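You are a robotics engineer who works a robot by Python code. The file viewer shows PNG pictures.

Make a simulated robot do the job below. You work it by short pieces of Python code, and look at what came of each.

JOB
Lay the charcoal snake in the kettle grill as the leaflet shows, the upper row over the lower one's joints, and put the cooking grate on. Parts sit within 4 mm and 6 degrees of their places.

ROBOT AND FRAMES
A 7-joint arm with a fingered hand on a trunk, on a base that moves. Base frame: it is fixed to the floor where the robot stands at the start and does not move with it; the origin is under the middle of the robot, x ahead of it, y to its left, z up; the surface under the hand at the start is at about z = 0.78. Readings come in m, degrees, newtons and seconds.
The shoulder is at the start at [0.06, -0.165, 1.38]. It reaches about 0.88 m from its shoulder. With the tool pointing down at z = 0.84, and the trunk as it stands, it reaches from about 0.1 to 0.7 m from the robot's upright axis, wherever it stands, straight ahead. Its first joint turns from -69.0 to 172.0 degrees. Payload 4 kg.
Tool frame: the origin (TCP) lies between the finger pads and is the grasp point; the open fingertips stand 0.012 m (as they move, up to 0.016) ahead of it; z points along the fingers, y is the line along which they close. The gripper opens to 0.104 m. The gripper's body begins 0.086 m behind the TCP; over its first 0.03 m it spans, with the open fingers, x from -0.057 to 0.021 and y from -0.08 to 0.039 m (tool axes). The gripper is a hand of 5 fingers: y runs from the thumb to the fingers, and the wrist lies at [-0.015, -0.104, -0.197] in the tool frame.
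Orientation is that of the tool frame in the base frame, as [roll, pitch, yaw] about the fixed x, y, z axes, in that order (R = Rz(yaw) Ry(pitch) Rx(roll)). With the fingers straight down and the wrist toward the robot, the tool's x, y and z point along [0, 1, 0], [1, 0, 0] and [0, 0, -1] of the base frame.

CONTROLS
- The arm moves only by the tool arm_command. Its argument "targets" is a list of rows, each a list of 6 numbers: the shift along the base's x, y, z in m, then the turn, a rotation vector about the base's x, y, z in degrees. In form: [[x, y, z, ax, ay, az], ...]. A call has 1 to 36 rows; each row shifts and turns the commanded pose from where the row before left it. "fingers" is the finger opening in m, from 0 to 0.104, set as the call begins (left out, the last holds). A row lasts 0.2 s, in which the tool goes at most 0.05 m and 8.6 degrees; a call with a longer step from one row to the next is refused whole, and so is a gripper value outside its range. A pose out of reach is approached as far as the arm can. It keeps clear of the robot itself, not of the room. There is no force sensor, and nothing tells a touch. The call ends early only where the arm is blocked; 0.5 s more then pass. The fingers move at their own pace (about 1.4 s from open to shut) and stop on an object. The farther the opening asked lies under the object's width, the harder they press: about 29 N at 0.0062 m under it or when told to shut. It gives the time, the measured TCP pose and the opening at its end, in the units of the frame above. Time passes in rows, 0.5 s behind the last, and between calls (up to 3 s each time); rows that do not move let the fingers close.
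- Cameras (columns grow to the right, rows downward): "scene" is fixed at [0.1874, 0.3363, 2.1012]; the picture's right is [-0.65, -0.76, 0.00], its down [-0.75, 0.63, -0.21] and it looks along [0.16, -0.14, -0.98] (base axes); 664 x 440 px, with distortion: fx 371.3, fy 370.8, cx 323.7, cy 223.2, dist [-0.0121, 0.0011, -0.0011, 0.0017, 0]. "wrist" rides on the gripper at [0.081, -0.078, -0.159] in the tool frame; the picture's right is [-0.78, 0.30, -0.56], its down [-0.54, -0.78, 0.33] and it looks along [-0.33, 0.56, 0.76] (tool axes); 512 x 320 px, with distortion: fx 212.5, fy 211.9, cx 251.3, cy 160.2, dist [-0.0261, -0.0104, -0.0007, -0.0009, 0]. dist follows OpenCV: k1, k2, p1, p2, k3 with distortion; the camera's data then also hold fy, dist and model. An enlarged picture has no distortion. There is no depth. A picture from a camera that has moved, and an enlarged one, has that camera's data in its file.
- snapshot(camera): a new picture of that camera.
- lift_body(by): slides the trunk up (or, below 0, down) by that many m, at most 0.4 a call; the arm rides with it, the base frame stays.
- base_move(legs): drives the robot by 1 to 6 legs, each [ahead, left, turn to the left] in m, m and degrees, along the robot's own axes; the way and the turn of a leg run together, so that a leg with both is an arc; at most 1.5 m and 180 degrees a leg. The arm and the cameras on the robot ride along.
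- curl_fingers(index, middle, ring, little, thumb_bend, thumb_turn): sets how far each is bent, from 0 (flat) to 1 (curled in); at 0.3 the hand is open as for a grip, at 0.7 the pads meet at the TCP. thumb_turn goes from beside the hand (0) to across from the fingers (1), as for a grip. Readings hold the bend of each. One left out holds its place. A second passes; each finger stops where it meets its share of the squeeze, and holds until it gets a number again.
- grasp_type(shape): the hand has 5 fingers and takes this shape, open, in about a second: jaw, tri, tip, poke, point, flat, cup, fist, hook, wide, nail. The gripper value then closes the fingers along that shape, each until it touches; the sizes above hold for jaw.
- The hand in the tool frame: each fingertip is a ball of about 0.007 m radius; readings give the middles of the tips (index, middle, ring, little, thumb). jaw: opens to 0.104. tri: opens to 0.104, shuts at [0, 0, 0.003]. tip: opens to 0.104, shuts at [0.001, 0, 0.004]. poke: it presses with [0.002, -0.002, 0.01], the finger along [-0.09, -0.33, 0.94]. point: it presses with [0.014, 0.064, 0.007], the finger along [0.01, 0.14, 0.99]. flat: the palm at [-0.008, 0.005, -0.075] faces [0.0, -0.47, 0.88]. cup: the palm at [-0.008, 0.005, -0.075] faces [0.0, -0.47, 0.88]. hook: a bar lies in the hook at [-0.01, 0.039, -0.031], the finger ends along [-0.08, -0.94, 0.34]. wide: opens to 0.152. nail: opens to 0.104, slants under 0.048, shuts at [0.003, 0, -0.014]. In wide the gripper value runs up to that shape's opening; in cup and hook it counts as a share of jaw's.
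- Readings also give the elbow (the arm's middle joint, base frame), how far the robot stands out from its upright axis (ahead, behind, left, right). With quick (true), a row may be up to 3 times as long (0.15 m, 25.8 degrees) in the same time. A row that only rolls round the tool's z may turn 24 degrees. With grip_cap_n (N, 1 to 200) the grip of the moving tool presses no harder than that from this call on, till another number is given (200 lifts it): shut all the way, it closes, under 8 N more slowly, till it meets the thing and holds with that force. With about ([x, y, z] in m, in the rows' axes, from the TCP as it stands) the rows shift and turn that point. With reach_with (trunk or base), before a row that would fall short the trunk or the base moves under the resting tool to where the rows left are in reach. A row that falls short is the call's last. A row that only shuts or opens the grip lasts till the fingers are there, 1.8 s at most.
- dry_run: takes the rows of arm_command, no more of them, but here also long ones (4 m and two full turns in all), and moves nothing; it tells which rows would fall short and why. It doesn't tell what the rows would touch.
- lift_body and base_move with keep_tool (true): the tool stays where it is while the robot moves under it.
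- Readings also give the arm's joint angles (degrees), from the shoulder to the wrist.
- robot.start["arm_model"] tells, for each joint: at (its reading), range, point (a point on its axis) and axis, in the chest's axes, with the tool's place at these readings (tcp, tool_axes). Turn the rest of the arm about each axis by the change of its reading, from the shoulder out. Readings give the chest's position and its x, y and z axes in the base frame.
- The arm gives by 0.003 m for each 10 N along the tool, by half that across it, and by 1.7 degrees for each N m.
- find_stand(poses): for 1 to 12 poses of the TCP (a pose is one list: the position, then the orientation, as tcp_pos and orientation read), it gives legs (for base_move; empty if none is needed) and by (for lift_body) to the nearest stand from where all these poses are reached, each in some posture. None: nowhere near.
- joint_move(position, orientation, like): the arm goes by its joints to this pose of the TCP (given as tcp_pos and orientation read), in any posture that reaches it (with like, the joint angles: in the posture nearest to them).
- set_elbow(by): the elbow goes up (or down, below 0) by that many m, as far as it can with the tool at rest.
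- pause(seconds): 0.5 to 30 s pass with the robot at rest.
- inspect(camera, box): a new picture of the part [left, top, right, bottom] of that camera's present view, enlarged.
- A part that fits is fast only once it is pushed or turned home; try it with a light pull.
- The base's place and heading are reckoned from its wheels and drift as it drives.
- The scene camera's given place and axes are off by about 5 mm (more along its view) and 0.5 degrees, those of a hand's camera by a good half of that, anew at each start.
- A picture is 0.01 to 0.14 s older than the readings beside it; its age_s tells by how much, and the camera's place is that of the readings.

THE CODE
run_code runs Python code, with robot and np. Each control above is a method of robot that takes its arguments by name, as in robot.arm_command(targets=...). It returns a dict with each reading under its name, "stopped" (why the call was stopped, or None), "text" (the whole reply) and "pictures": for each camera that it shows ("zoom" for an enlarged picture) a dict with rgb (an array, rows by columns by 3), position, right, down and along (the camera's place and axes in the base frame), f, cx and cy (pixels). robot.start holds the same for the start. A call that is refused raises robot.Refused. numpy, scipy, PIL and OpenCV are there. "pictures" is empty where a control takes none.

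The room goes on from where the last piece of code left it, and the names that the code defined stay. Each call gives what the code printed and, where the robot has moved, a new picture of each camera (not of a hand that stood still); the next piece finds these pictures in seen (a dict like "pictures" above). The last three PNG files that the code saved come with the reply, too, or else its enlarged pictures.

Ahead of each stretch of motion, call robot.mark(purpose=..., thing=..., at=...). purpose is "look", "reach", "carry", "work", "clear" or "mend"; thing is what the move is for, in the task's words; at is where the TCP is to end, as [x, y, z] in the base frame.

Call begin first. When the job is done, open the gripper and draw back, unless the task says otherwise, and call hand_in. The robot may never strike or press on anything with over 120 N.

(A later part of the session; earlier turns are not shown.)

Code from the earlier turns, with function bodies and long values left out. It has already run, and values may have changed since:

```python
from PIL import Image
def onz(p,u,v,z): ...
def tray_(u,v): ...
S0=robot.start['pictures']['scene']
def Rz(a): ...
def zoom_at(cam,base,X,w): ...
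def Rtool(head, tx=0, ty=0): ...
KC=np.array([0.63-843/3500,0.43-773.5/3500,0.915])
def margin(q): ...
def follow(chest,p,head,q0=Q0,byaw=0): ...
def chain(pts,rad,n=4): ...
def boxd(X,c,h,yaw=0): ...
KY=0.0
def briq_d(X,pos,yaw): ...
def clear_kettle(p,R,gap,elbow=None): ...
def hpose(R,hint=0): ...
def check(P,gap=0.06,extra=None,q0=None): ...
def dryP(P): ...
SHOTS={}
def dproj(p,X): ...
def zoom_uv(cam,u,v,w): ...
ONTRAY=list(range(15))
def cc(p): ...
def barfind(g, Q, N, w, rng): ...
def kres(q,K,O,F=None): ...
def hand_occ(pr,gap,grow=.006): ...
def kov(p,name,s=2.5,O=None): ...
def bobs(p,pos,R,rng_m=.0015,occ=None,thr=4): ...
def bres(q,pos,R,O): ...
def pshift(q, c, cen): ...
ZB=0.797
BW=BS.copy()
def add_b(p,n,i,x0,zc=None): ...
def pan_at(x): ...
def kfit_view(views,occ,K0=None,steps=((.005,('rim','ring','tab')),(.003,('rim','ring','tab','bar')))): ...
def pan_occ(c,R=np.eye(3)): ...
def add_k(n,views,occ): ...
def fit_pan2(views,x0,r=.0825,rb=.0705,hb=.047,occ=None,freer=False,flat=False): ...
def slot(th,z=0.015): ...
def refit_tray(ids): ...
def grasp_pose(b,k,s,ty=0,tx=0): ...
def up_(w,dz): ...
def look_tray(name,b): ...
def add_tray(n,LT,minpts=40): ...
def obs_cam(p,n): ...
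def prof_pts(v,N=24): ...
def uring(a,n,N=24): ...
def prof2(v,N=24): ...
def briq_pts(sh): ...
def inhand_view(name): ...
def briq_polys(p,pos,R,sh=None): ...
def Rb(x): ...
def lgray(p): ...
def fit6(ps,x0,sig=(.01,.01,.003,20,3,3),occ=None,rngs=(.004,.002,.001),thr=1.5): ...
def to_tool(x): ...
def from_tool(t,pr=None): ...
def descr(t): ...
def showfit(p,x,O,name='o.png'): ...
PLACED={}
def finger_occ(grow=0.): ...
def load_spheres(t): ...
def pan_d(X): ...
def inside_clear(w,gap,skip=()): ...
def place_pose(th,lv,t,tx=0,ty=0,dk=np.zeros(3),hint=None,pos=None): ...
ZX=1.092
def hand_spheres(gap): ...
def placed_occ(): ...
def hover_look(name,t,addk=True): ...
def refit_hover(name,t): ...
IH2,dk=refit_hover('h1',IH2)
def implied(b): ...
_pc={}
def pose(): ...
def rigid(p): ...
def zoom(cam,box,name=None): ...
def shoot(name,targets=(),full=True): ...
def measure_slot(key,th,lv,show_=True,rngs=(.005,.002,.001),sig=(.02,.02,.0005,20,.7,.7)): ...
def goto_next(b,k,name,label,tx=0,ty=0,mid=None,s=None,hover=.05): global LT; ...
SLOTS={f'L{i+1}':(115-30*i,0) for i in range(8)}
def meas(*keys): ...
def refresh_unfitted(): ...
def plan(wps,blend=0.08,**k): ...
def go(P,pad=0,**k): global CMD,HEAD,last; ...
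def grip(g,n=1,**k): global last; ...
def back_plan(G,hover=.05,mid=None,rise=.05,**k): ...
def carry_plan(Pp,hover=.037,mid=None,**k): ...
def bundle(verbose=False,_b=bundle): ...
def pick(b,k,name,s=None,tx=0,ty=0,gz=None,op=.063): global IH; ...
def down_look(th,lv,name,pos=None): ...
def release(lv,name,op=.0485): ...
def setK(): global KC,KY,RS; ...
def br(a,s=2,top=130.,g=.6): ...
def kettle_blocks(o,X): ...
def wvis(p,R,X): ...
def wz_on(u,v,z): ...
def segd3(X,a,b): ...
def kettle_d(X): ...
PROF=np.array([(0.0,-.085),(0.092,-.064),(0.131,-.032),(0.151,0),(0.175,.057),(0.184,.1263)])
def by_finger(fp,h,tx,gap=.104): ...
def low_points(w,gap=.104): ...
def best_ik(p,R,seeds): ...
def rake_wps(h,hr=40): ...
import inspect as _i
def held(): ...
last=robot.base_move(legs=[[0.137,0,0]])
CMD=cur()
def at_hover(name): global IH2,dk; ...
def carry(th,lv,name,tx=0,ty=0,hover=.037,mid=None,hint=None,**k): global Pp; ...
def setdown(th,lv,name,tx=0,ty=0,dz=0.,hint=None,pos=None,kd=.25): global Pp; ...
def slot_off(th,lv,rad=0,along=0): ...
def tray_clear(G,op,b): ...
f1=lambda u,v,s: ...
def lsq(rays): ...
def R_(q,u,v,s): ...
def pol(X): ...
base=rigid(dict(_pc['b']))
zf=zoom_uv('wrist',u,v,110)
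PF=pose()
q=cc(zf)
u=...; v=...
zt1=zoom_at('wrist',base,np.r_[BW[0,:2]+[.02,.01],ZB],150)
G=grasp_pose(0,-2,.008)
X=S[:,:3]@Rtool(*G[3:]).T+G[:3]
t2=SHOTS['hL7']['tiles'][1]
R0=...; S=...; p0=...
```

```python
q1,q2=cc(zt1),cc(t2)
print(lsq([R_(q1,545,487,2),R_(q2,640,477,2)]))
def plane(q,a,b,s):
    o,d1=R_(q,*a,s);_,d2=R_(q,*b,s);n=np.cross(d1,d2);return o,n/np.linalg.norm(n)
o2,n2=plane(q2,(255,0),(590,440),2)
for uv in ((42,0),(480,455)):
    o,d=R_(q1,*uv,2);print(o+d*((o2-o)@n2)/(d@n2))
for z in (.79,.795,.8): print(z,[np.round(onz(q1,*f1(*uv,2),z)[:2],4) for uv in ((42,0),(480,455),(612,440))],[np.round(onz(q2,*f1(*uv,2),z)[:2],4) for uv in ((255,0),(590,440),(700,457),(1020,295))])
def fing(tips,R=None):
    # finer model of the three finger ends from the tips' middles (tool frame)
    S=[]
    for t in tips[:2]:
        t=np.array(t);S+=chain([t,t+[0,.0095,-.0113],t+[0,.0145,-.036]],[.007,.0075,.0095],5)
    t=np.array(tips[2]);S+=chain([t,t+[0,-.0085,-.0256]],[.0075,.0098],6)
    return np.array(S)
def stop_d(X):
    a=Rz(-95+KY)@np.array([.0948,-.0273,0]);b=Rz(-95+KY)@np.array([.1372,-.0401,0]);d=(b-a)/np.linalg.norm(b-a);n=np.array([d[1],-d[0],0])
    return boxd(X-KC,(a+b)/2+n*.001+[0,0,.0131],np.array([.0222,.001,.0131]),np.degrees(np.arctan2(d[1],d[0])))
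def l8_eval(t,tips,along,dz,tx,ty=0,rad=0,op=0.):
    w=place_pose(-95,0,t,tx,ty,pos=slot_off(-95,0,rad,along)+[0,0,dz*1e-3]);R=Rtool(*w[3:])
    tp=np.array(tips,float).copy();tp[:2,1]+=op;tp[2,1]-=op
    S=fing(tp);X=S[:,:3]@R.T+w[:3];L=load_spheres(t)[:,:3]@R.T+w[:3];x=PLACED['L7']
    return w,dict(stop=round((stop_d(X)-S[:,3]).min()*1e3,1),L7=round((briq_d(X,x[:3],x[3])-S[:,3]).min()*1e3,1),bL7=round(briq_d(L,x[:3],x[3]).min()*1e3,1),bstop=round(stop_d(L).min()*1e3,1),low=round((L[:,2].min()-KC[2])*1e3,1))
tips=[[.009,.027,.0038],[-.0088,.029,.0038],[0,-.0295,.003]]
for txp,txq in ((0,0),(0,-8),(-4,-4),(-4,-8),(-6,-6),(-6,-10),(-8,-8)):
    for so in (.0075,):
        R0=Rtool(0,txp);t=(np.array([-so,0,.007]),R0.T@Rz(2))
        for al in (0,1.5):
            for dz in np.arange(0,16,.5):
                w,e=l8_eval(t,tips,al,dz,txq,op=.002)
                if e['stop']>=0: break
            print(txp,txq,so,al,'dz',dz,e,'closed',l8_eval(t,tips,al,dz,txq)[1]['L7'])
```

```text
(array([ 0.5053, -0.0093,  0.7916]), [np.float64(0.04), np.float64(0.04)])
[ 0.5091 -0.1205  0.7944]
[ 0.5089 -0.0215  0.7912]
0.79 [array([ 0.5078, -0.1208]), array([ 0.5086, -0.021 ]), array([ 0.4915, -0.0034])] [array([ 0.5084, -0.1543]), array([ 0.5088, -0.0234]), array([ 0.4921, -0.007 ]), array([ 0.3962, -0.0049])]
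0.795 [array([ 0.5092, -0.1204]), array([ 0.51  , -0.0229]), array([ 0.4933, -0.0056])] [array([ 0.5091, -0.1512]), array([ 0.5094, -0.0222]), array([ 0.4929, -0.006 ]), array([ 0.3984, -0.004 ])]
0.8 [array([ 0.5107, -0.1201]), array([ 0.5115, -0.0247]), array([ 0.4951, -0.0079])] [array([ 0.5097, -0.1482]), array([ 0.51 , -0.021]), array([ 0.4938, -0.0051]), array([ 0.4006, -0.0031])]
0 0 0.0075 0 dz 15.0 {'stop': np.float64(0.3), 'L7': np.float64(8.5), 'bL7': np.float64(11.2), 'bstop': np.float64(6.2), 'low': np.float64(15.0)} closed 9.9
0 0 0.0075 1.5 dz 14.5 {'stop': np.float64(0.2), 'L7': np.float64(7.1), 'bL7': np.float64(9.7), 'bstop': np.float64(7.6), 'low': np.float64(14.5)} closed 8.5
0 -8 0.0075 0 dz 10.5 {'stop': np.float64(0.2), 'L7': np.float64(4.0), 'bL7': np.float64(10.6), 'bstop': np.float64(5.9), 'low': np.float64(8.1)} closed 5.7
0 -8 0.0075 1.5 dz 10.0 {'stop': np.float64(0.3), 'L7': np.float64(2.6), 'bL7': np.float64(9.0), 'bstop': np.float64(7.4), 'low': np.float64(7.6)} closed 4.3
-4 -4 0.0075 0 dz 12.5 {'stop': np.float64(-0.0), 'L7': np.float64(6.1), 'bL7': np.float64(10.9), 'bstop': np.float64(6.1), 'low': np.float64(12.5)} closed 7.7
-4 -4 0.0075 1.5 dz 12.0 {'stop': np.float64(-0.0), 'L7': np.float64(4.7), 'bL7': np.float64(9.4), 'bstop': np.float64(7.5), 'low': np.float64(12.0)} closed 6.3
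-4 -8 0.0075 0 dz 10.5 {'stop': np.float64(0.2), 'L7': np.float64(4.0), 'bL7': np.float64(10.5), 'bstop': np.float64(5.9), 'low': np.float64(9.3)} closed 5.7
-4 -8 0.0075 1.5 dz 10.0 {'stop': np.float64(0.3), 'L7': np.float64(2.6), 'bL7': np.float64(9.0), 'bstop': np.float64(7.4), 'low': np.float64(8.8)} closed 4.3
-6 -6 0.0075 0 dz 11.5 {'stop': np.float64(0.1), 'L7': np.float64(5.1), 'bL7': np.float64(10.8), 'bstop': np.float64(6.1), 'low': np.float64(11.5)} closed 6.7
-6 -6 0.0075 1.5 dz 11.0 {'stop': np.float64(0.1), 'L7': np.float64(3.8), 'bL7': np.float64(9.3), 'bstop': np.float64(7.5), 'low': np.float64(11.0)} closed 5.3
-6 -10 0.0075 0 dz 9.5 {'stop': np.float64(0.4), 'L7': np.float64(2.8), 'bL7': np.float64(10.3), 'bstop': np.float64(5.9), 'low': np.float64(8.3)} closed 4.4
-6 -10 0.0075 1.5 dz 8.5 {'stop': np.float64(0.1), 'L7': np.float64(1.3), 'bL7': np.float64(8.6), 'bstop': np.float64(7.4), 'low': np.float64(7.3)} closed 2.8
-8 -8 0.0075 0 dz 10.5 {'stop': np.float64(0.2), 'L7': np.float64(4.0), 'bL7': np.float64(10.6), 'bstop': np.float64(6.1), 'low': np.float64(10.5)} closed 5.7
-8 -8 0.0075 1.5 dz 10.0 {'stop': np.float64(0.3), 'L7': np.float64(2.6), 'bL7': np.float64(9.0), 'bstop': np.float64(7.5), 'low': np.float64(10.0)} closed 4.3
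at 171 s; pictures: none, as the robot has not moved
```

```python
G=grasp_pose(0,-2,.0085);print(tray_clear(G,.059,0))
if pick(0,-2,'p8',s=.0085,op=.059):
    print(carry(-95,0,'L8',tx=-8.5,hover=.042),last['fingertips'])
```

```text
{0: np.float64(5.5)}
(np.float64(0.0264), 66, 4) ok
t 172.0 pose [   0.4749   -0.05      0.8089 -161.8289   -0.0774    0.1262] gap 0.0569 q [  72   18 -122   41  -70   90    3] err [ 0.5  0.4  1.6  0.1 -0.1  0.1] 4 rows 
t 173.1 gap 0.0445 err [ 0.2  0.2  1.1  0.1 -0.1  0.1] tips [0.0096, 0.0304, 0.0042] [-0.0092, 0.0299, 0.004] [-0.0004, -0.0291, 0.0028] 
in tool mm [-9.7  2.7  8.4] yaw -2.2 tilt [ 0.3 -0.8] 0.05 48
14 (np.float64(0.0264), 66, 0) ok {'pan': np.float64(12.7), 'kettle': np.float64(10.1), 'L7': np.float64(-3.2)}
t 176.2 pose [   0.3821    0.0845    0.9816 -182.8771   -8.7594    0.0277] gap 0.0436 q [  92   25 -118   80  -47   93   47] err [-1.7  0.1 -1.  -0.3 -0.3  0. ] 14 rows 
was in tool mm [-9.7  2.7  8.4] yaw -2.2 tilt [ 0.3 -0.8]
now in tool mm [-9.   1.1  7. ] yaw -2.0 tilt [-1.6  0.3] 0.06 56
kettle offset mm [-0.2 -0.5  0.8] 0.21 68
cal w [-1.44 -1.64 -2.25  0.11  0.23  0.07] K [0.3907 0.2099 0.9176 0.8002]
in tool mm [-8.9  0.9  6.6] yaw -2.0 tilt [-1.5  0.3] 0.06 kettle [-0.2 -0.5  0.8] 0.2 67
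PSH [ 0.0594  0.1079 -0.08  ]
True [[0.0088, 0.0291, 0.0041], [-0.0087, 0.0286, 0.0035], [-0.0248, -0.0037, -0.0657], [-0.0375, -0.0062, -0.071], [-0.0004, -0.0291, 0.0028]]
at 176 s; pictures: scene, wrist, o.png
```

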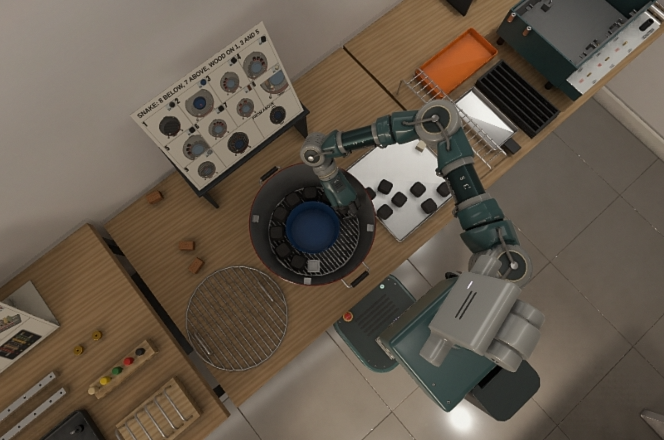

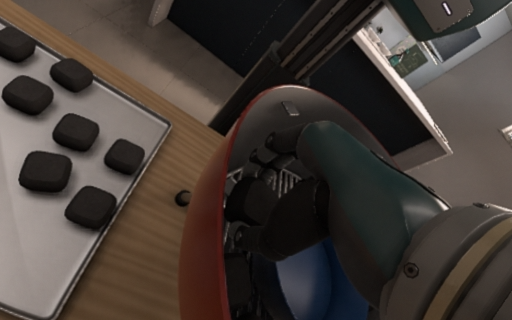

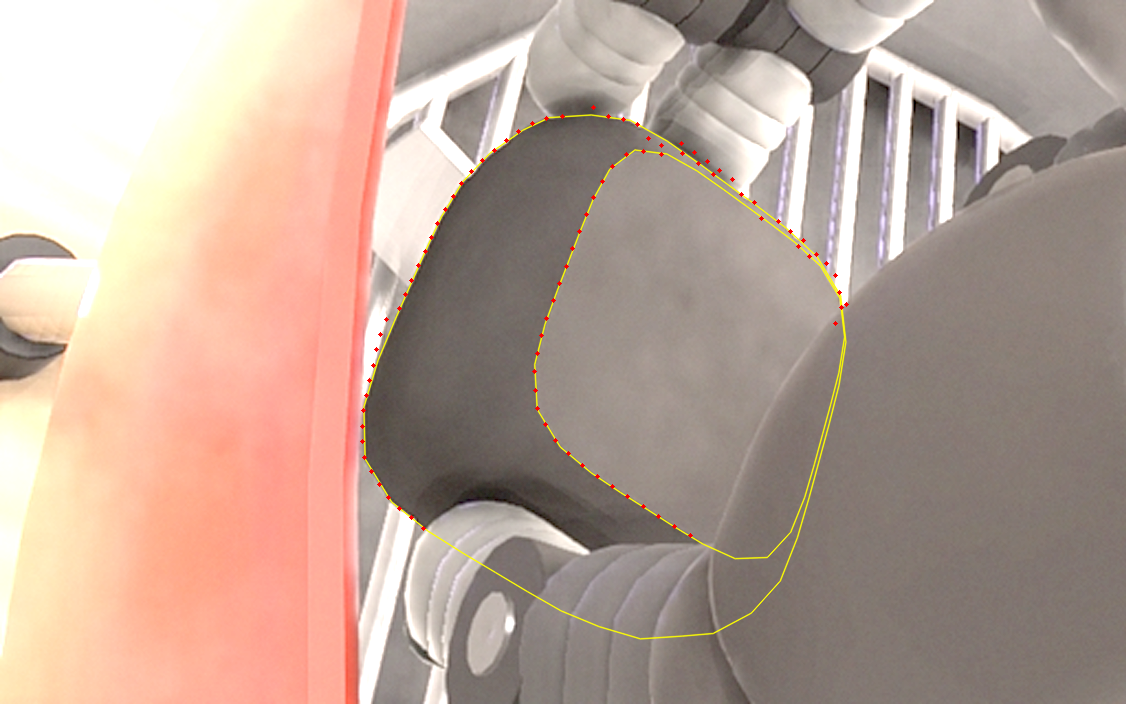

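```python
f=last['fingertips'];tips=[f[0],f[1],f[4]]
for tx in (-8.5,-10,-12):
  for al in (1,2,3):
    for dz in np.arange(0,16,.25):
        w,e=l8_eval(IH2,tips,al,dz,tx,op=.002)
        if e['stop']>=0: break
    print(tx,al,'dz',dz,{k:float(v) for k,v in e.items()},'closed',l8_eval(IH2,tips,al,dz,tx)[1]['stop'],l8_eval(IH2,tips,al,dz,tx)[1]['L7'],{k:float(v) for k,v in inside_clear(w,.048,('L7',)).items()})
```

```text
-8.5 1 dz 8.25 {'stop': 0.1, 'L7': 0.6, 'bL7': 9.3, 'bstop': 6.8, 'low': 5.7} closed 1.4 2.2 {'pan': 19.3, 'kettle': 15.4}
-8.5 2 dz 6.75 {'stop': 0.0, 'L7': -0.9, 'bL7': 8.2, 'bstop': 7.8, 'low': 4.2} closed 1.5 0.6 {'pan': 17.8, 'kettle': 14.0}
-8.5 3 dz 5.25 {'stop': 0.0, 'L7': -2.4, 'bL7': 6.9, 'bstop': 8.8, 'low': 2.7} closed 1.5 -0.8 {'pan': 16.3, 'kettle': 12.4}
-10 1 dz 7.25 {'stop': 0.0, 'L7': -0.6, 'bL7': 9.2, 'bstop': 6.8, 'low': 4.4} closed 1.4 1.0 {'pan': 18.5, 'kettle': 11.3}
-10 2 dz 5.5 {'stop': -0.0, 'L7': -2.1, 'bL7': 7.8, 'bstop': 7.8, 'low': 2.6} closed 1.4 -0.4 {'pan': 16.7, 'kettle': 9.5}
-10 3 dz 4.0 {'stop': -0.0, 'L7': -3.3, 'bL7': 6.6, 'bstop': 8.8, 'low': 1.1} closed 1.5 -1.8 {'pan': 15.2, 'kettle': 8.0}
-12 1 dz 5.75 {'stop': -0.0, 'L7': -2.0, 'bL7': 8.8, 'bstop': 6.8, 'low': 2.4} closed 1.4 -0.5 {'pan': 17.2, 'kettle': 5.3}
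-12 2 dz 3.75 {'stop': -0.0, 'L7': -3.9, 'bL7': 7.7, 'bstop': 7.8, 'low': 0.4} closed 1.3 -2.3 {'pan': 15.2, 'kettle': 3.4}
-12 3 dz 2.25 {'stop': -0.0, 'L7': -5.4, 'bL7': 6.7, 'bstop': 8.8, 'low': -1.1} closed 1.5 -3.7 {'pan': 13.7, 'kettle': 1.9}
at 176 s; pictures: none, as the robot has not moved
```

```python
pos8=slot_off(-95,0,0,1.7)+[0,0,.0066]
setdown(-95,0,'L8',tx=-8.5,pos=pos8,kd=.1);print(last['fingertips'])
```

```text
delta [ -0.3   0.7 -36.8  -0.2   0.    0. ] {'pan': np.float64(17.7), 'kettle': np.float64(14.1), 'L7': np.float64(-1.1)}
t 177.4 pose [   0.3834    0.0845    0.945  -182.8154   -8.7033   -0.1076] gap 0.0436 q [  88   23 -120   76  -48   90   45] err [-0.1 -0.6 -0.9 -0.1 -0.2 -0.1] 4 rows 
by readings: radial, along, z [ 0.7 -0.8 -0.8]  by kettle in view [-1.6 -4.6 -1.2] 0.1 99
[[0.0088, 0.0291, 0.0041], [-0.0087, 0.0286, 0.0035], [-0.0248, -0.0037, -0.0657], [-0.0375, -0.0062, -0.071], [-0.0004, -0.0291, 0.0028]]
at 177 s; pictures: scene, wrist, o.png
```

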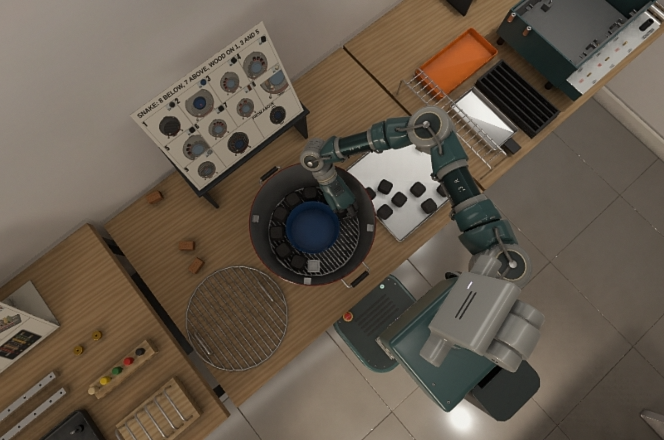

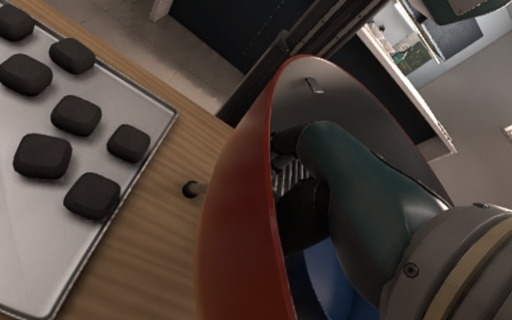

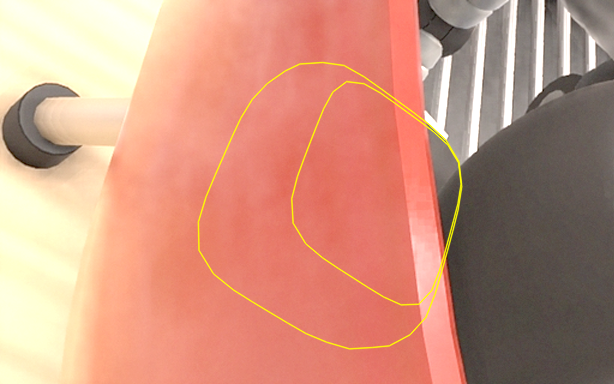

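```python
z=zoom_at('scene',S0,KC+[0,0,.06],170)
occ=hand_occ(pose(),.046)
print(kfit_view([z],occ)[1:])
meas('L1','L2','L3','L4')
z2=zoom_at('scene',S0,KC+Rz(-60)@[.15,0,.12],80);Image.fromarray(br(z2['rgb'],1.6,200.,.7)).save('a.png')
w=CMD;S=hand_spheres(.046);X=S[:,:3]@Rtool(*w[3:]).T+w[:3];d=kettle_d(X)-S[:,3];print([(int(i),np.round(S[i],3).tolist(),round(d[i],4)) for i in np.argsort(d)[:6]])
```

```text
(array([0.1, 0.2, 0.1]), np.float64(0.12), 295)
L1 radial -0.5 along(+ = toward the start) 1.1 z -0.3 yaw 0.7 tilt 0.1,0.3 res 0.09 n 75,60
L2 radial 1.2 along(+ = toward the start) 2.0 z -0.3 yaw 2.6 tilt 0.1,0.2 res 0.08 n 81,60
L3 radial 0.9 along(+ = toward the start) 2.7 z -0.4 yaw -1.4 tilt -0.1,0.1 res 0.09 n 85,60
L4 radial -0.5 along(+ = toward the start) 0.1 z -0.5 yaw -0.2 tilt -0.0,0.4 res 0.11 n 87,60
[(57, [-0.014, -0.072, -0.153, 0.042], np.float64(0.0137)), (10, [0.008, 0.03, 0.004, 0.007], np.float64(0.0149)), (11, [0.008, 0.033, -0.007, 0.008], np.float64(0.018)), (0, [0.0, -0.03, 0.003, 0.008], np.float64(0.0193)), (46, [-0.001, -0.045, -0.125, 0.027], np.float64(0.0203)), (1, [0.0, -0.033, -0.006, 0.008], np.float64(0.0208))]
at 177 s; pictures: slot.png, a.png
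```

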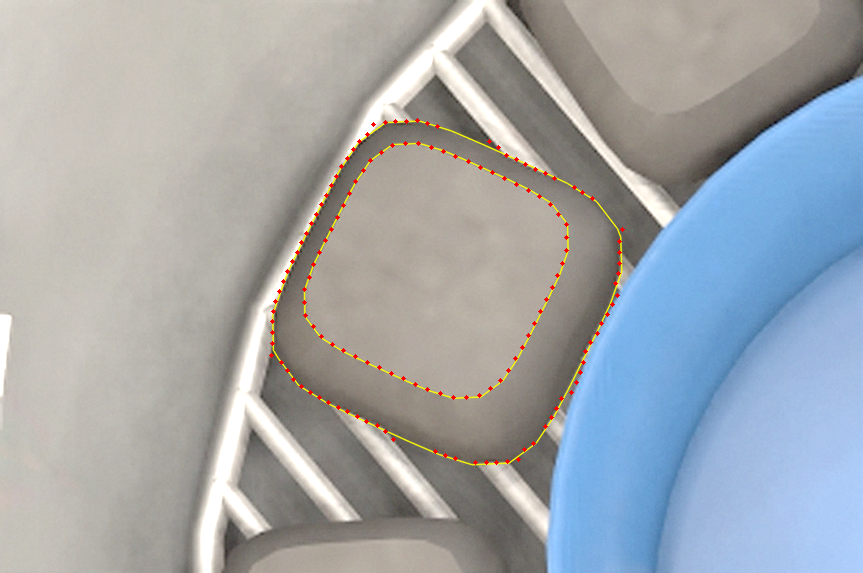

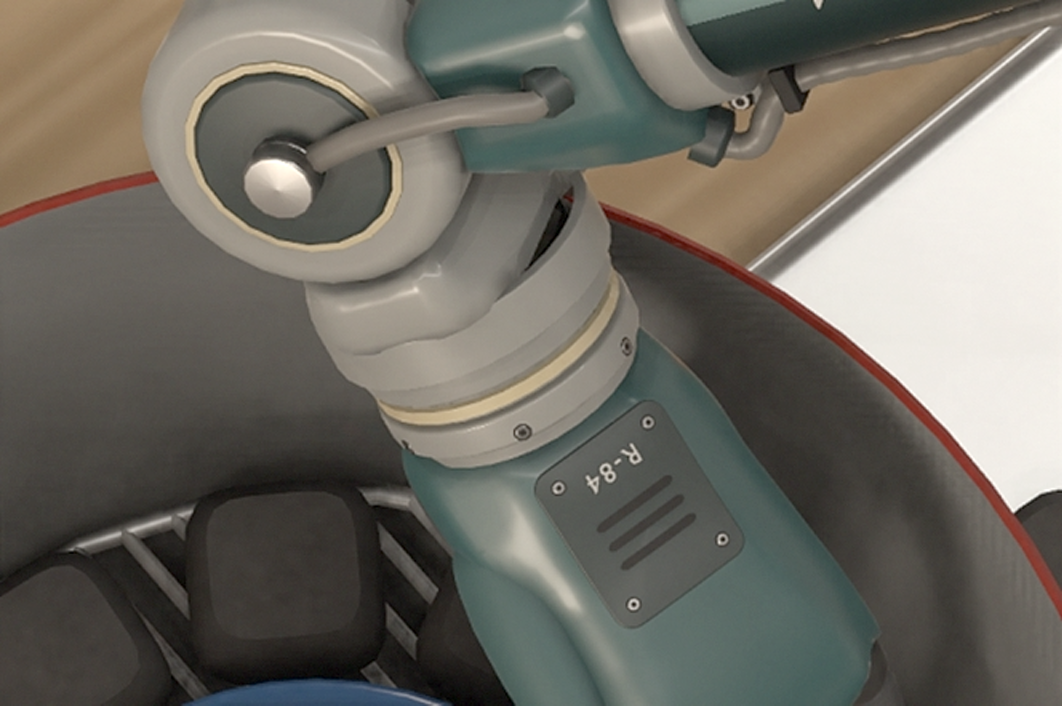

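```python
LT=look_tray('d8t',None)
```

```text
b 4 [ 0.8 -1.5  0.2] 0.11 76 60
 b 5 [ 0.9 -1.4 -0. ] 0.1 97 60
 b 8 [ 1.  -1.5  0.1] 0.1 77 40
 b 9 [ 0.9 -1.4  0.1] 0.1 100 41
 b 10 [ 1.1 -1.2 -0. ] 0.11 99 39
 b 13 [ 1.3 -1.1 -0. ] 0.11 87 28
 b 14 [ 1.3 -0.9 -0.5] 0.27 57 35
at 177 s; pictures: 986_zoom.png, 987_zoom.png, 988_zoom.png
```

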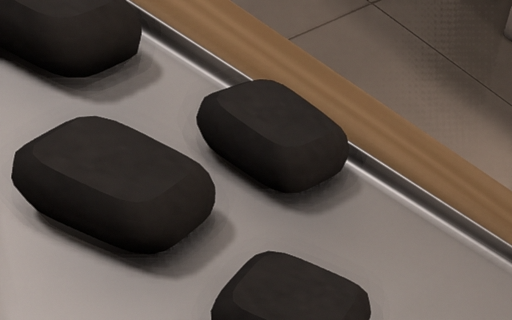

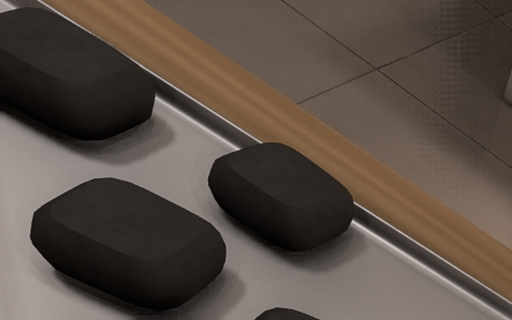

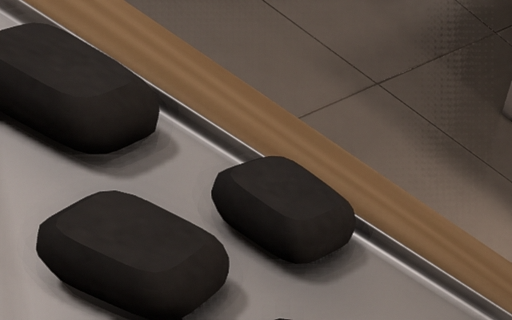

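```python
release(0,'L8',.0485)
PLACED['L8']=np.r_[slot(-95,.01515),-95+KY,0,0]
for b in ONTRAY:
    print(b,np.round(BW[b],3))
    for k in (0,-1,-2):
        for s in (0.,.003):
            G=grasp_pose(b,k,s);tc=tray_clear(G,.058,b);tc.pop(b,None)
            print('   k',k,'s',s,'h',round(G[3]),{i:float(v) for i,v in tc.items()},round(clear_kettle(G[:3],Rtool(*G[3:]),.058)[0]*1e3,1))
```

```text
t 178.1 gap 0.0465 err [ 0.1 -0.7 -0.9 -0.1 -0.2 -0. ] tips [0.0081, 0.0307, 0.0038] [-0.0092, 0.0295, 0.0046] [-0.0002, -0.0323, 0.0025] 
4 [ 0.384 -0.036  1.247]
   k 0 s 0.0 h 1 {} -11.5
   k 0 s 0.003 h 1 {} -14.1
   k -1 s 0.0 h -89 {5: -3.5} -37.9
   k -1 s 0.003 h -89 {5: -3.1} -38.3
   k -2 s 0.0 h -179 {} 11.5
   k -2 s 0.003 h -179 {} 14.3
5 [ 0.366 -0.102 21.019]
   k 0 s 0.0 h 21 {9: 0.3} 95.8
   k 0 s 0.003 h 21 {9: -0.5} 93.9
   k -1 s 0.0 h -69 {4: 7.9} -4.7
   k -1 s 0.003 h -69 {4: 5.3} -6.6
   k -2 s 0.0 h -159 {9: -0.2} 32.8
   k -2 s 0.003 h -159 {9: 0.4} 35.8
8 [ 0.297 -0.039  3.29 ]
   k 0 s 0.0 h 3 {} 49.9
   k 0 s 0.003 h 3 {} 48.0
   k -1 s 0.0 h -87 {9: 2.0} -51.9
   k -1 s 0.003 h -87 {9: 2.3} -53.9
   k -2 s 0.0 h -177 {} -7.7
   k -2 s 0.003 h -177 {} -4.8
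9 [ 0.298 -0.11   9.319]
   k 0 s 0.0 h 9 {5: -0.4} 113.6
   k 0 s 0.003 h 9 {5: 0.3} 111.6
   k -1 s 0.0 h -81 {8: 1.5, 10: 7.9} 14.0
   k -1 s 0.003 h -81 {8: 1.1} 12.2
   k -2 s 0.0 h -171 {5: -1.9} 51.3
   k -2 s 0.003 h -171 {5: -1.4} 54.3
10 [ 0.283 -0.187  5.633]
   k 0 s 0.0 h 6 {13: 3.6} 177.8
   k 0 s 0.003 h 6 {13: 2.8} 175.4
   k -1 s 0.0 h -84 {} 85.1
   k -1 s 0.003 h -84 {9: 7.7} 83.7
   k -2 s 0.0 h -174 {13: 3.0} 134.4
   k -2 s 0.003 h -174 {13: 3.5} 137.4
13 [ 0.212 -0.175 -4.827]
   k 0 s 0.0 h -5 {10: 3.3} 188.5
   k 0 s 0.003 h -5 {10: 3.4} 186.1
   k -1 s 0.0 h -95 {} 97.0
   k -1 s 0.003 h -95 {} 95.6
   k -2 s 0.0 h -185 {10: 1.3} 148.2
   k -2 s 0.003 h -185 {10: 1.5} 151.2
14 [ 0.221 -0.262  4.206]
   k 0 s 0.0 h 4 {} 270.1
   k 0 s 0.003 h 4 {} 267.8
   k -1 s 0.0 h -86 {} 176.7
   k -1 s 0.003 h -86 {} 175.2
   k -2 s 0.0 h -176 {} 215.8
   k -2 s 0.003 h -176 {} 218.7
at 178 s; pictures: scene, wrist
```

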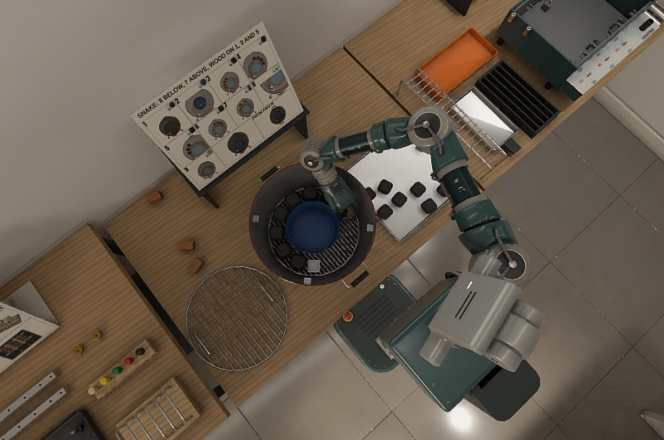

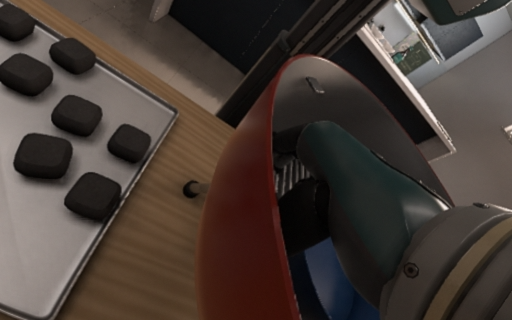

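```python
SO=.008
for b,k in ((8,0),(5,0),(9,0),(10,0)):
    G=grasp_pose(b,k,SO);P=back_plan(G,.05);P2=np.vstack([P,[up_(G,.02),G]]);print(b,k,len(P),check(P2,.051),dryP(P2))
    ch=np.array(last['chest position']);q,e=follow(ch,G[:3],G[3]);print('   ',np.round(q),round(e,4),round(margin(q),1))
```

```text
8 0 29 (np.float64(0.0137), 57, 0) would fall short: row 25, 26, 27, 28, 29, 30 (row 25: joint 4, 5 at its end (1 is at the shoulder); short by 0.008 m and 2.0 degrees; another posture of the arm reaches the last pose; with reach_with the robot looks for a place from which the rows are in reach)
fingertips at the last pose, as now bent (base frame): [[0.327, -0.02, 0.803], [0.327, -0.038, 0.803], [0.294, -0.056, 0.873], [0.292, -0.
    [ -26.   38.  -13.  122. -164.   52. -148.] 0.0512 0.0
5 0 31 (np.float64(0.0137), 57, 0) ok
    [  12.   69.  -55.  106. -150.   26. -143.] 0.0 13.8
9 0 30 (np.float64(0.0137), 57, 0) would fall short: row 27, 28, 29, 30, 31 (row 27: joint 3, 5 at its end (1 is at the shoulder); short by 0.019 m and 3.0 degrees; another posture of the arm reaches the last pose; with reach_with the robot looks for a place from which the rows are in reach)
fingertips at the last pose, as now bent (base frame): [[0.326, -0.088, 0.803], [0.328, -0.106, 0.803], [0.297, -0.127, 0.873], [0.297, -0.139
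    [ -29.   56.  -11.  116. -159.   37. -147.] 0.0 4.5
10 0 30 (np.float64(0.0137), 57, 0) would fall short: row 29, 30, 31 (row 29: joint 3, 5 at its end (1 is at the shoulder); short by 0.02 m and 0.0 degrees; another posture of the arm reaches the last pose; with reach_with the robot looks for a place from which the rows are in reach)
fingertips at the last pose, as now bent (base frame): [[0.311, -0.167, 0.803], [0.312, -0.185, 0.803], [0.279, -0.204, 0.873], [0.279, -0.216, 0.878],
    [ -41.   62.   -1.  111. -152.   26. -147.] 0.0 11.7
at 178 s; pictures: scene, wrist
```

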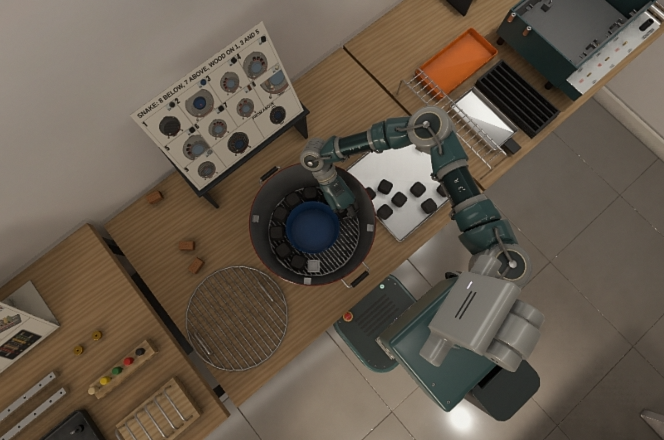

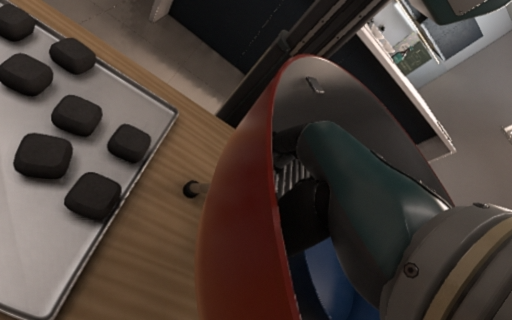

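```python
goto_next(10,-1,'pU1','upper row 1');meas('L6','L7','L8');print(last['fingertips'])
```

```text
20 (np.float64(0.0137), 57, 0) ok
t 182.6 pose [  0.2895  -0.1858   0.8556 -84.4274   0.1249  -0.1721] gap 0.0479 q [  75   68 -124  119 -142   86  -24] err [-1.   0.5 -1.6 -0.1  0.1 -0.2] 20 rows 
 b 4 [1.3 1.5 0. ] 0.05 25 11
 b 5 [1.2 1.3 0. ] 0.01 100 59
 b 9 [0.9 1.3 0. ] 0.03 100 35
 b 10 [ 0.9  1.1 -0.1] 0.01 81 31
 b 13 [ 0.6  1.4 -0.1] 0.04 33 1
 b 14 [ 0.7  1.1 -0.4] 0.03 20 13
cal w [-1.24 -1.7  -2.34  0.12  0.23  0.08] K [0.3907 0.2099 0.918  0.8005]
PSH [-0.9046 -1.0908 -0.2331]
L6 radial 1.2 along(+ = toward the start) -0.3 z -0.3 yaw -0.1 tilt 0.1,0.2 res 0.1 n 83,60
L7 radial -0.3 along(+ = toward the start) -0.3 z -0.4 yaw -0.0 tilt 0.4,0.4 res 0.1 n 89,60
L8 radial 3.3 along(+ = toward the start) 0.2 z -0.3 yaw 4.2 tilt -0.1,0.2 res 0.11 n 87,60
[[0.0081, 0.0307, 0.0038], [-0.0093, 0.032, 0.0041], [-0.0251, -0.0066, -0.0562], [-0.0371, -0.0081, -0.0626], [-0.0002, -0.0323, 0.0025]]
at 183 s; pictures: scene, wrist, slot.png
```

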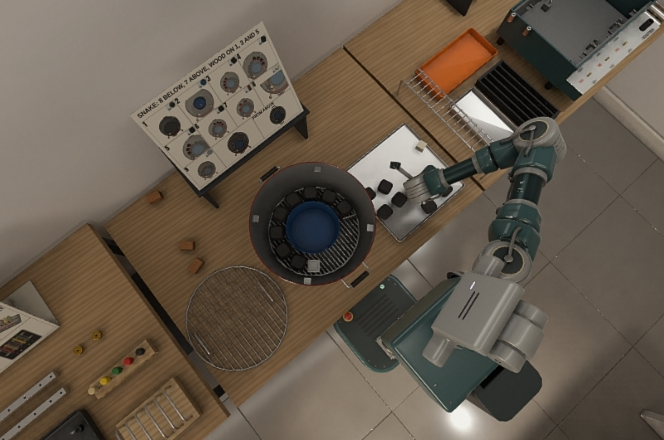

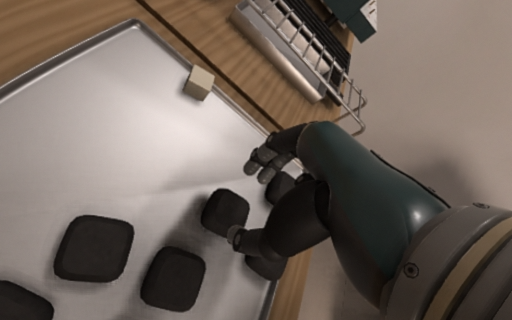

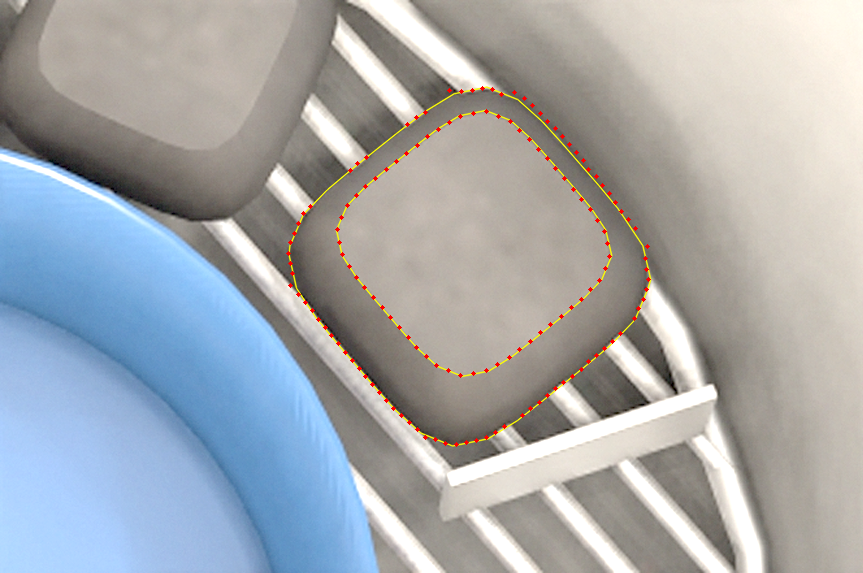

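```python
print(PROF)
x8=PLACED['L8'].copy()
def nudge_pose(u,v,hh,tx,hd=-95):
    return by_finger(KC+Rz(-95+KY)@[u,v,0]+[0,0,hh],hd+KY,tx)
def ev(w,x=x8):
    S=hand_spheres(.104);X=S[:,:3]@Rtool(*w[3:]).T+w[:3];d=briq_d(X,x[:3],x[3])-S[:,3];k=kettle_d(X)-S[:,3]
    return dict(idx=round(float(d[10])*1e3,1),mid=round(float(d[19])*1e3,1),rest=round(float(np.delete(d,[10,19]).min())*1e3,1),wall=round(float(k.min())*1e3,1),wi=int(k.argmin()),pan=round(float((pan_d(X)-S[:,3]).min())*1e3,1),stop=round(float((stop_d(X)-S[:,3]).min())*1e3,1),lowz=round(float((X[:,2]-S[:,3]).min()-KC[2])*1e3,1))
print(np.round(hand_spheres(.104)[[10,19]],4))
for hh in (.024,.027,.030,.032):
    for tx in (0,-4):
        for u in (.146,.149,.152): print(hh,tx,u,ev(nudge_pose(u,-.004,hh,tx)))
```

```text
[[ 0.     -0.085 ]
 [ 0.092  -0.064 ]
 [ 0.131  -0.032 ]
 [ 0.151   0.    ]
 [ 0.175   0.057 ]
 [ 0.184   0.1263]]
[[ 0.0085  0.059   0.0035  0.007 ]
 [-0.009   0.059   0.0035  0.007 ]]
0.024 0 0.146 {'idx': -2.9, 'mid': -3.4, 'rest': 1.1, 'wall': 4.4, 'wi': 19, 'pan': 15.0, 'stop': 21.5, 'lowz': 17.0}
0.024 0 0.149 {'idx': -0.0, 'mid': -0.5, 'rest': 3.2, 'wall': 1.6, 'wi': 19, 'pan': 15.0, 'stop': 22.6, 'lowz': 17.0}
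0.024 0 0.152 {'idx': 2.9, 'mid': 2.5, 'rest': 5.4, 'wall': -1.1, 'wi': 19, 'pan': 15.0, 'stop': 23.9, 'lowz': 17.0}
0.024 -4 0.146 {'idx': -2.9, 'mid': -3.4, 'rest': 0.5, 'wall': 4.4, 'wi': 19, 'pan': 6.7, 'stop': 21.5, 'lowz': 8.7}
0.024 -4 0.149 {'idx': -0.0, 'mid': -0.5, 'rest': 2.6, 'wall': 1.6, 'wi': 19, 'pan': 6.7, 'stop': 22.4, 'lowz': 8.7}
0.024 -4 0.152 {'idx': 2.9, 'mid': 2.5, 'rest': 4.8, 'wall': -1.1, 'wi': 19, 'pan': 6.7, 'stop': 23.6, 'lowz': 8.7}
0.027 0 0.146 {'idx': -2.2, 'mid': -2.6, 'rest': 3.1, 'wall': 5.6, 'wi': 19, 'pan': 18.0, 'stop': 21.5, 'lowz': 20.0}
0.027 0 0.149 {'idx': 0.6, 'mid': 0.2, 'rest': 5.2, 'wall': 2.8, 'wi': 19, 'pan': 18.0, 'stop': 22.6, 'lowz': 20.0}
0.027 0 0.152 {'idx': 3.5, 'mid': 3.1, 'rest': 7.4, 'wall': 0.0, 'wi': 19, 'pan': 18.0, 'stop': 23.9, 'lowz': 20.0}
0.027 -4 0.146 {'idx': -2.2, 'mid': -2.6, 'rest': 2.5, 'wall': 5.6, 'wi': 19, 'pan': 9.7, 'stop': 21.5, 'lowz': 11.7}
0.027 -4 0.149 {'idx': 0.6, 'mid': 0.2, 'rest': 4.7, 'wall': 2.8, 'wi': 19, 'pan': 9.7, 'stop': 22.6, 'lowz': 11.7}
0.027 -4 0.152 {'idx': 3.5, 'mid': 3.1, 'rest': 6.8, 'wall': 0.0, 'wi': 19, 'pan': 9.7, 'stop': 23.9, 'lowz': 11.7}
0.03 0 0.146 {'idx': -0.3, 'mid': -0.6, 'rest': 5.3, 'wall': 6.7, 'wi': 19, 'pan': 21.0, 'stop': 21.7, 'lowz': 23.0}
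0.03 0 0.149 {'idx': 2.0, 'mid': 1.6, 'rest': 7.3, 'wall': 4.0, 'wi': 19, 'pan': 21.0, 'stop': 22.8, 'lowz': 23.0}
0.03 0 0.152 {'idx': 4.5, 'mid': 4.1, 'rest': 9.4, 'wall': 1.2, 'wi': 19, 'pan': 21.0, 'stop': 24.1, 'lowz': 23.0}
0.03 -4 0.146 {'idx': -0.3, 'mid': -0.6, 'rest': 4.8, 'wall': 6.7, 'wi': 19, 'pan': 12.7, 'stop': 21.7, 'lowz': 14.7}
0.03 -4 0.149 {'idx': 2.0, 'mid': 1.6, 'rest': 6.8, 'wall': 4.0, 'wi': 19, 'pan': 12.7, 'stop': 22.8, 'lowz': 14.7}
0.03 -4 0.152 {'idx': 4.5, 'mid': 4.1, 'rest': 8.9, 'wall': 1.2, 'wi': 19, 'pan': 12.7, 'stop': 24.1, 'lowz': 14.7}
0.032 0 0.146 {'idx': 1.0, 'mid': 0.7, 'rest': 6.9, 'wall': 7.5, 'wi': 19, 'pan': 23.0, 'stop': 22.1, 'lowz': 25.0}
0.032 0 0.149 {'idx': 3.3, 'mid': 2.9, 'rest': 8.7, 'wall': 4.7, 'wi': 19, 'pan': 23.0, 'stop': 23.1, 'lowz': 25.0}
0.032 0 0.152 {'idx': 5.6, 'mid': 5.2, 'rest': 10.8, 'wall': 2.0, 'wi': 19, 'pan': 23.0, 'stop': 24.4, 'lowz': 25.0}
0.032 -4 0.146 {'idx': 1.0, 'mid': 0.7, 'rest': 6.5, 'wall': 7.5, 'wi': 19, 'pan': 14.7, 'stop': 22.1, 'lowz': 16.7}
0.032 -4 0.149 {'idx': 3.3, 'mid': 2.9, 'rest': 8.2, 'wall': 4.7, 'wi': 19, 'pan': 14.7, 'stop': 23.1, 'lowz': 16.7}
0.032 -4 0.152 {'idx': 5.6, 'mid': 5.2, 'rest': 10.2, 'wall': 2.0, 'wi': 19, 'pan': 14.7, 'stop': 24.4, 'lowz': 16.7}
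at 183 s; pictures: none, as the robot has not moved
```

```python
N0=nudge_pose(.1497,-.004,.028,0);N1=nudge_pose(.145,-.004,.028,0);print(ev(N0),ev(N1))
c=CMD;Nh=up_(N0,.022)
P=plan([np.r_[c[:2],c[2]+.06,c[3:]],np.r_[.34,-.07,ZX-.005,(c[3:]+N0[3:])/2],np.r_[N0[:2]+[0,.008],ZX-.005,N0[3:]],Nh],blend=.07);ck=check(P,.104);r=dryP(P);print(len(P),ck,r)
if r=='ok' and ck[0]>.006:
    robot.mark(purpose='mend',thing='briquette, lower row 8: nudge it inward',at=list(N1[:3]))
    go(P,pad=1,fingers=.104);print(last['fingertips'])
    d=shoot('n8',[('h',x8[:3],130)]);hz=d['z']['h'];x,m,OO=fit6([hz],x8,sig=(.01,.01,.003,10,.7,.7),occ=hand_occ(pose(),.104,.001),thr=.8);print(np.round((x-x8)*[1e3,1e3,1e3,1,1,1],1),m,len(OO[0][0]));showfit(hz,x,OO[0])
```

```text
{'idx': 1.6, 'mid': 1.2, 'rest': 6.4, 'wall': 2.5, 'wi': 19, 'pan': 19.0, 'stop': 22.9, 'lowz': 21.0} {'idx': -2.4, 'mid': -2.7, 'rest': 3.1, 'wall': 6.9, 'wi': 19, 'pan': 19.0, 'stop': 21.3, 'lowz': 21.0}
15 (np.float64(0.0111), 19, 14) ok
t 185.8 pose [  0.3775   0.1198   0.9705 -95.0977  -0.038   -0.1218] gap 0.1017 q [  97   12 -122  103  -88   96    3] err [-1.6 -0.1 -0.9 -0.3 -0.  -0.1] 15 rows 
[[0.0089, 0.0586, 0.003], [-0.0093, 0.0589, 0.004], [-0.0251, -0.0066, -0.0562], [-0.0371, -0.0081, -0.0626], [0.0008, -0.0588, 0.0019]]
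[-0.4 -0.6 -1.  -0.   0.1 -0.2] 0.06 82
at 186 s; pictures: scene, wrist, o.png
```

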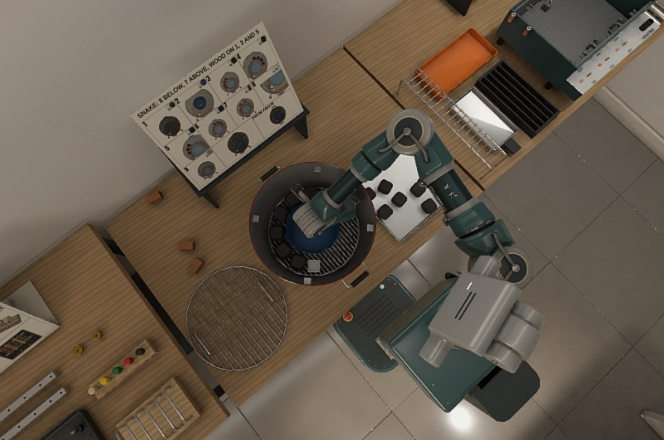

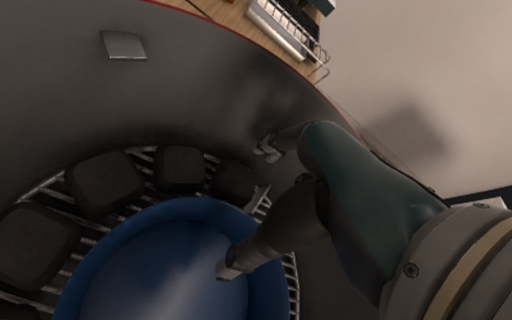

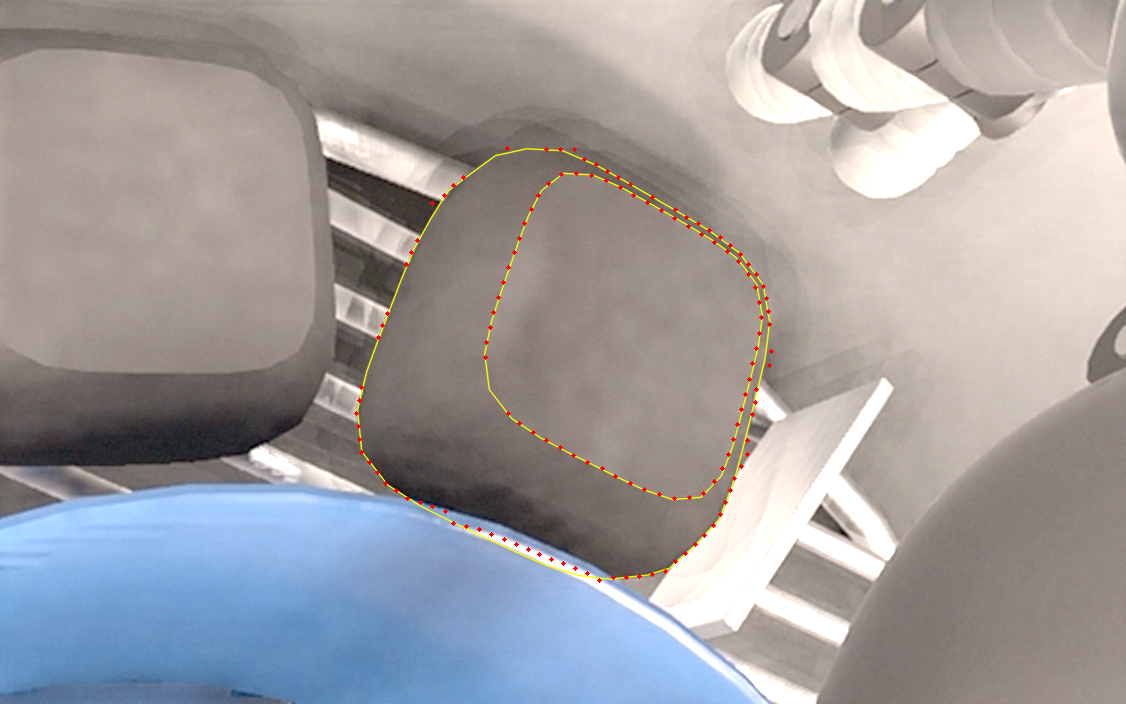

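```python
N0[:3]+=[.0008,-.0003,0];N1[:3]+=[.0008,-.0003,0]
P=np.vstack([plan([N0],v=.012,vend=.25,v0=.3),[(N0+N1)/2,N1]]);print(len(P),dryP(P))
go(P)
def wfit(name,keys):
    d=shoot(name,[(k,PLACED[k][:3],110) for k in keys]);o={}
    for k in keys:
        if k not in d['z']: continue
        x0=PLACED[k];x,m,OO=fit6([d['z'][k]],x0,sig=(.01,.01,.0005,10,.7,.7),occ=hand_occ(pose(),last['finger_gap'],.001),thr=.8,rngs=(.005,.002,.001));o[k]=x
        th,lv=SLOTS[k];e=Rz(th+KY).T@(x[:3]-slot(th,.01515+.0303*lv))*1e3;print(k,np.round(e,1),round((x[3]-th-KY+45)%90-45,1),m,len(OO[0][0]),'vs known',np.round((x-x0)[:3]*1e3,1));showfit(d['z'][k],x,OO[0])
    return o
o=wfit('n8b',['L6','L7','L8'])
```

```text
7 ok
t 187.4 pose [  0.38     0.1241   0.9503 -95.0553  -0.0542  -0.1246] gap 0.1017 q [  94   11 -123  100  -89   95    3] err [-0.3 -0.1  0.9 -0.2 -0.1 -0.1] 6 rows 
L6 [ 2.7 -0.2  0. ] -0.2 0.05 66 vs known [ 1.2 -0.8  0.3]
L7 [ 1.1  0.3 -0.1] -0.1 0.06 85 vs known [ 1.1 -1.1  0.4]
L8 [ 3.8  1.  -0.2] 3.5 0.07 58 vs known [ 0.7 -0.6  0.1]
at 187 s; pictures: scene, wrist, o.png
```

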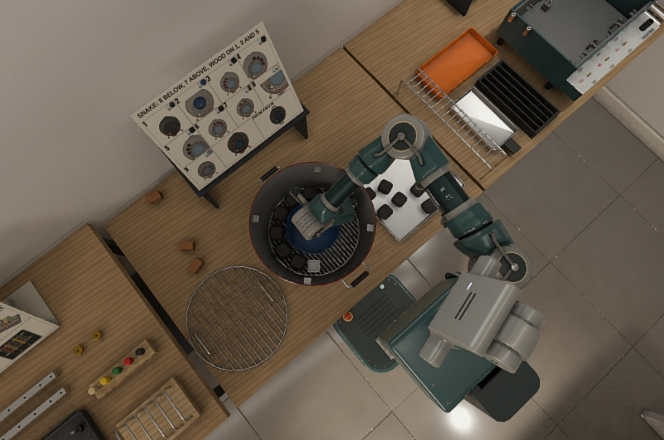

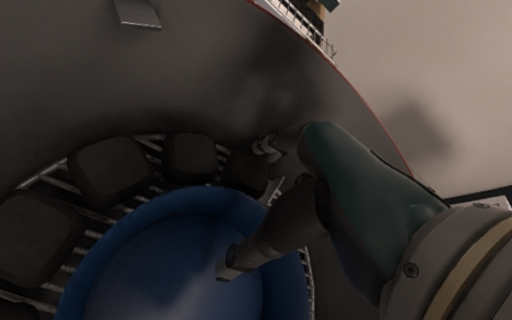

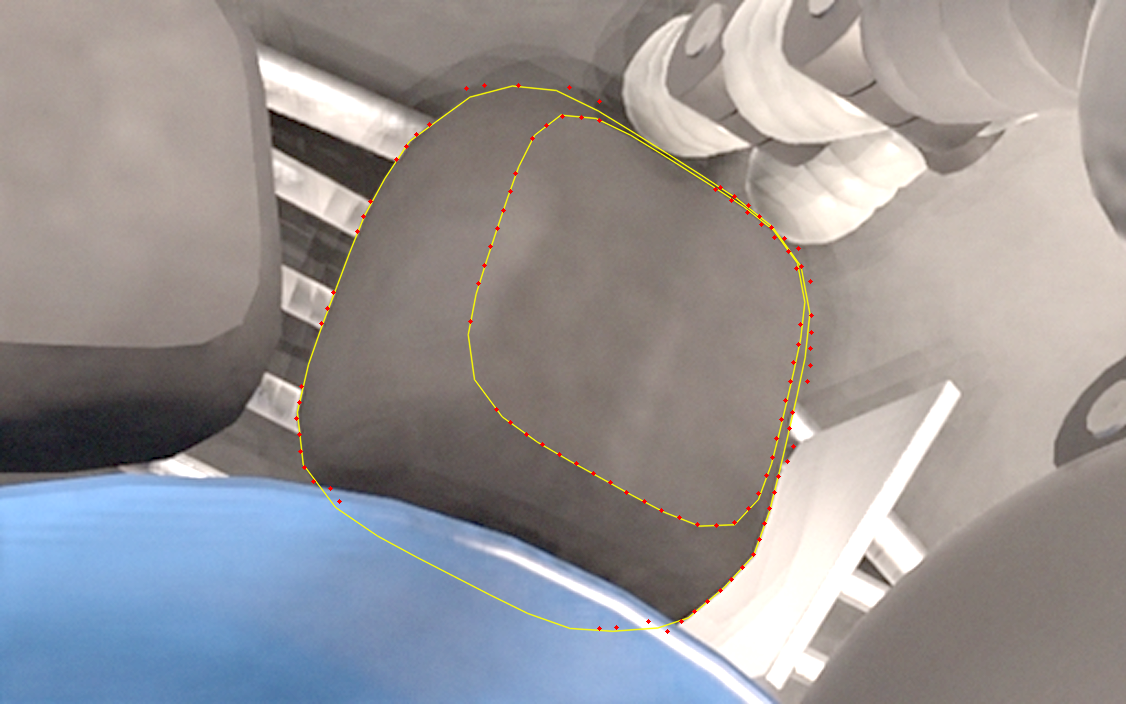

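```python
N2=N1.copy();N2[:3]-=Rz(-95)@[.0026,0,0];N2[2]-=.0003
CMD=N1.copy();go(np.array([N1,(N1+N2)/2,N2]))
o=wfit('n8c',['L6','L7','L8'])
```

```text
t 188.1 pose [  0.381    0.1281   0.9497 -95.0547  -0.0226  -0.1251] gap 0.1017 q [  94   10 -123  100  -89   95    3] err [ 0.5  1.3  0.5 -0.2 -0.  -0.1] 2 rows 
L6 [ 2.6  0.5 -0.7] -0.1 0.06 63 vs known [ 1.6 -0.2 -0.4]
L7 [ 0.6  1.  -0.6] 0.0 0.06 85 vs known [ 1.5 -0.3 -0.2]
L8 [ 5.   2.4 -0.4] 3.1 0.24 44 vs known [ 2.  -1.9 -0.1]
at 188 s; pictures: scene, wrist, o.png
```

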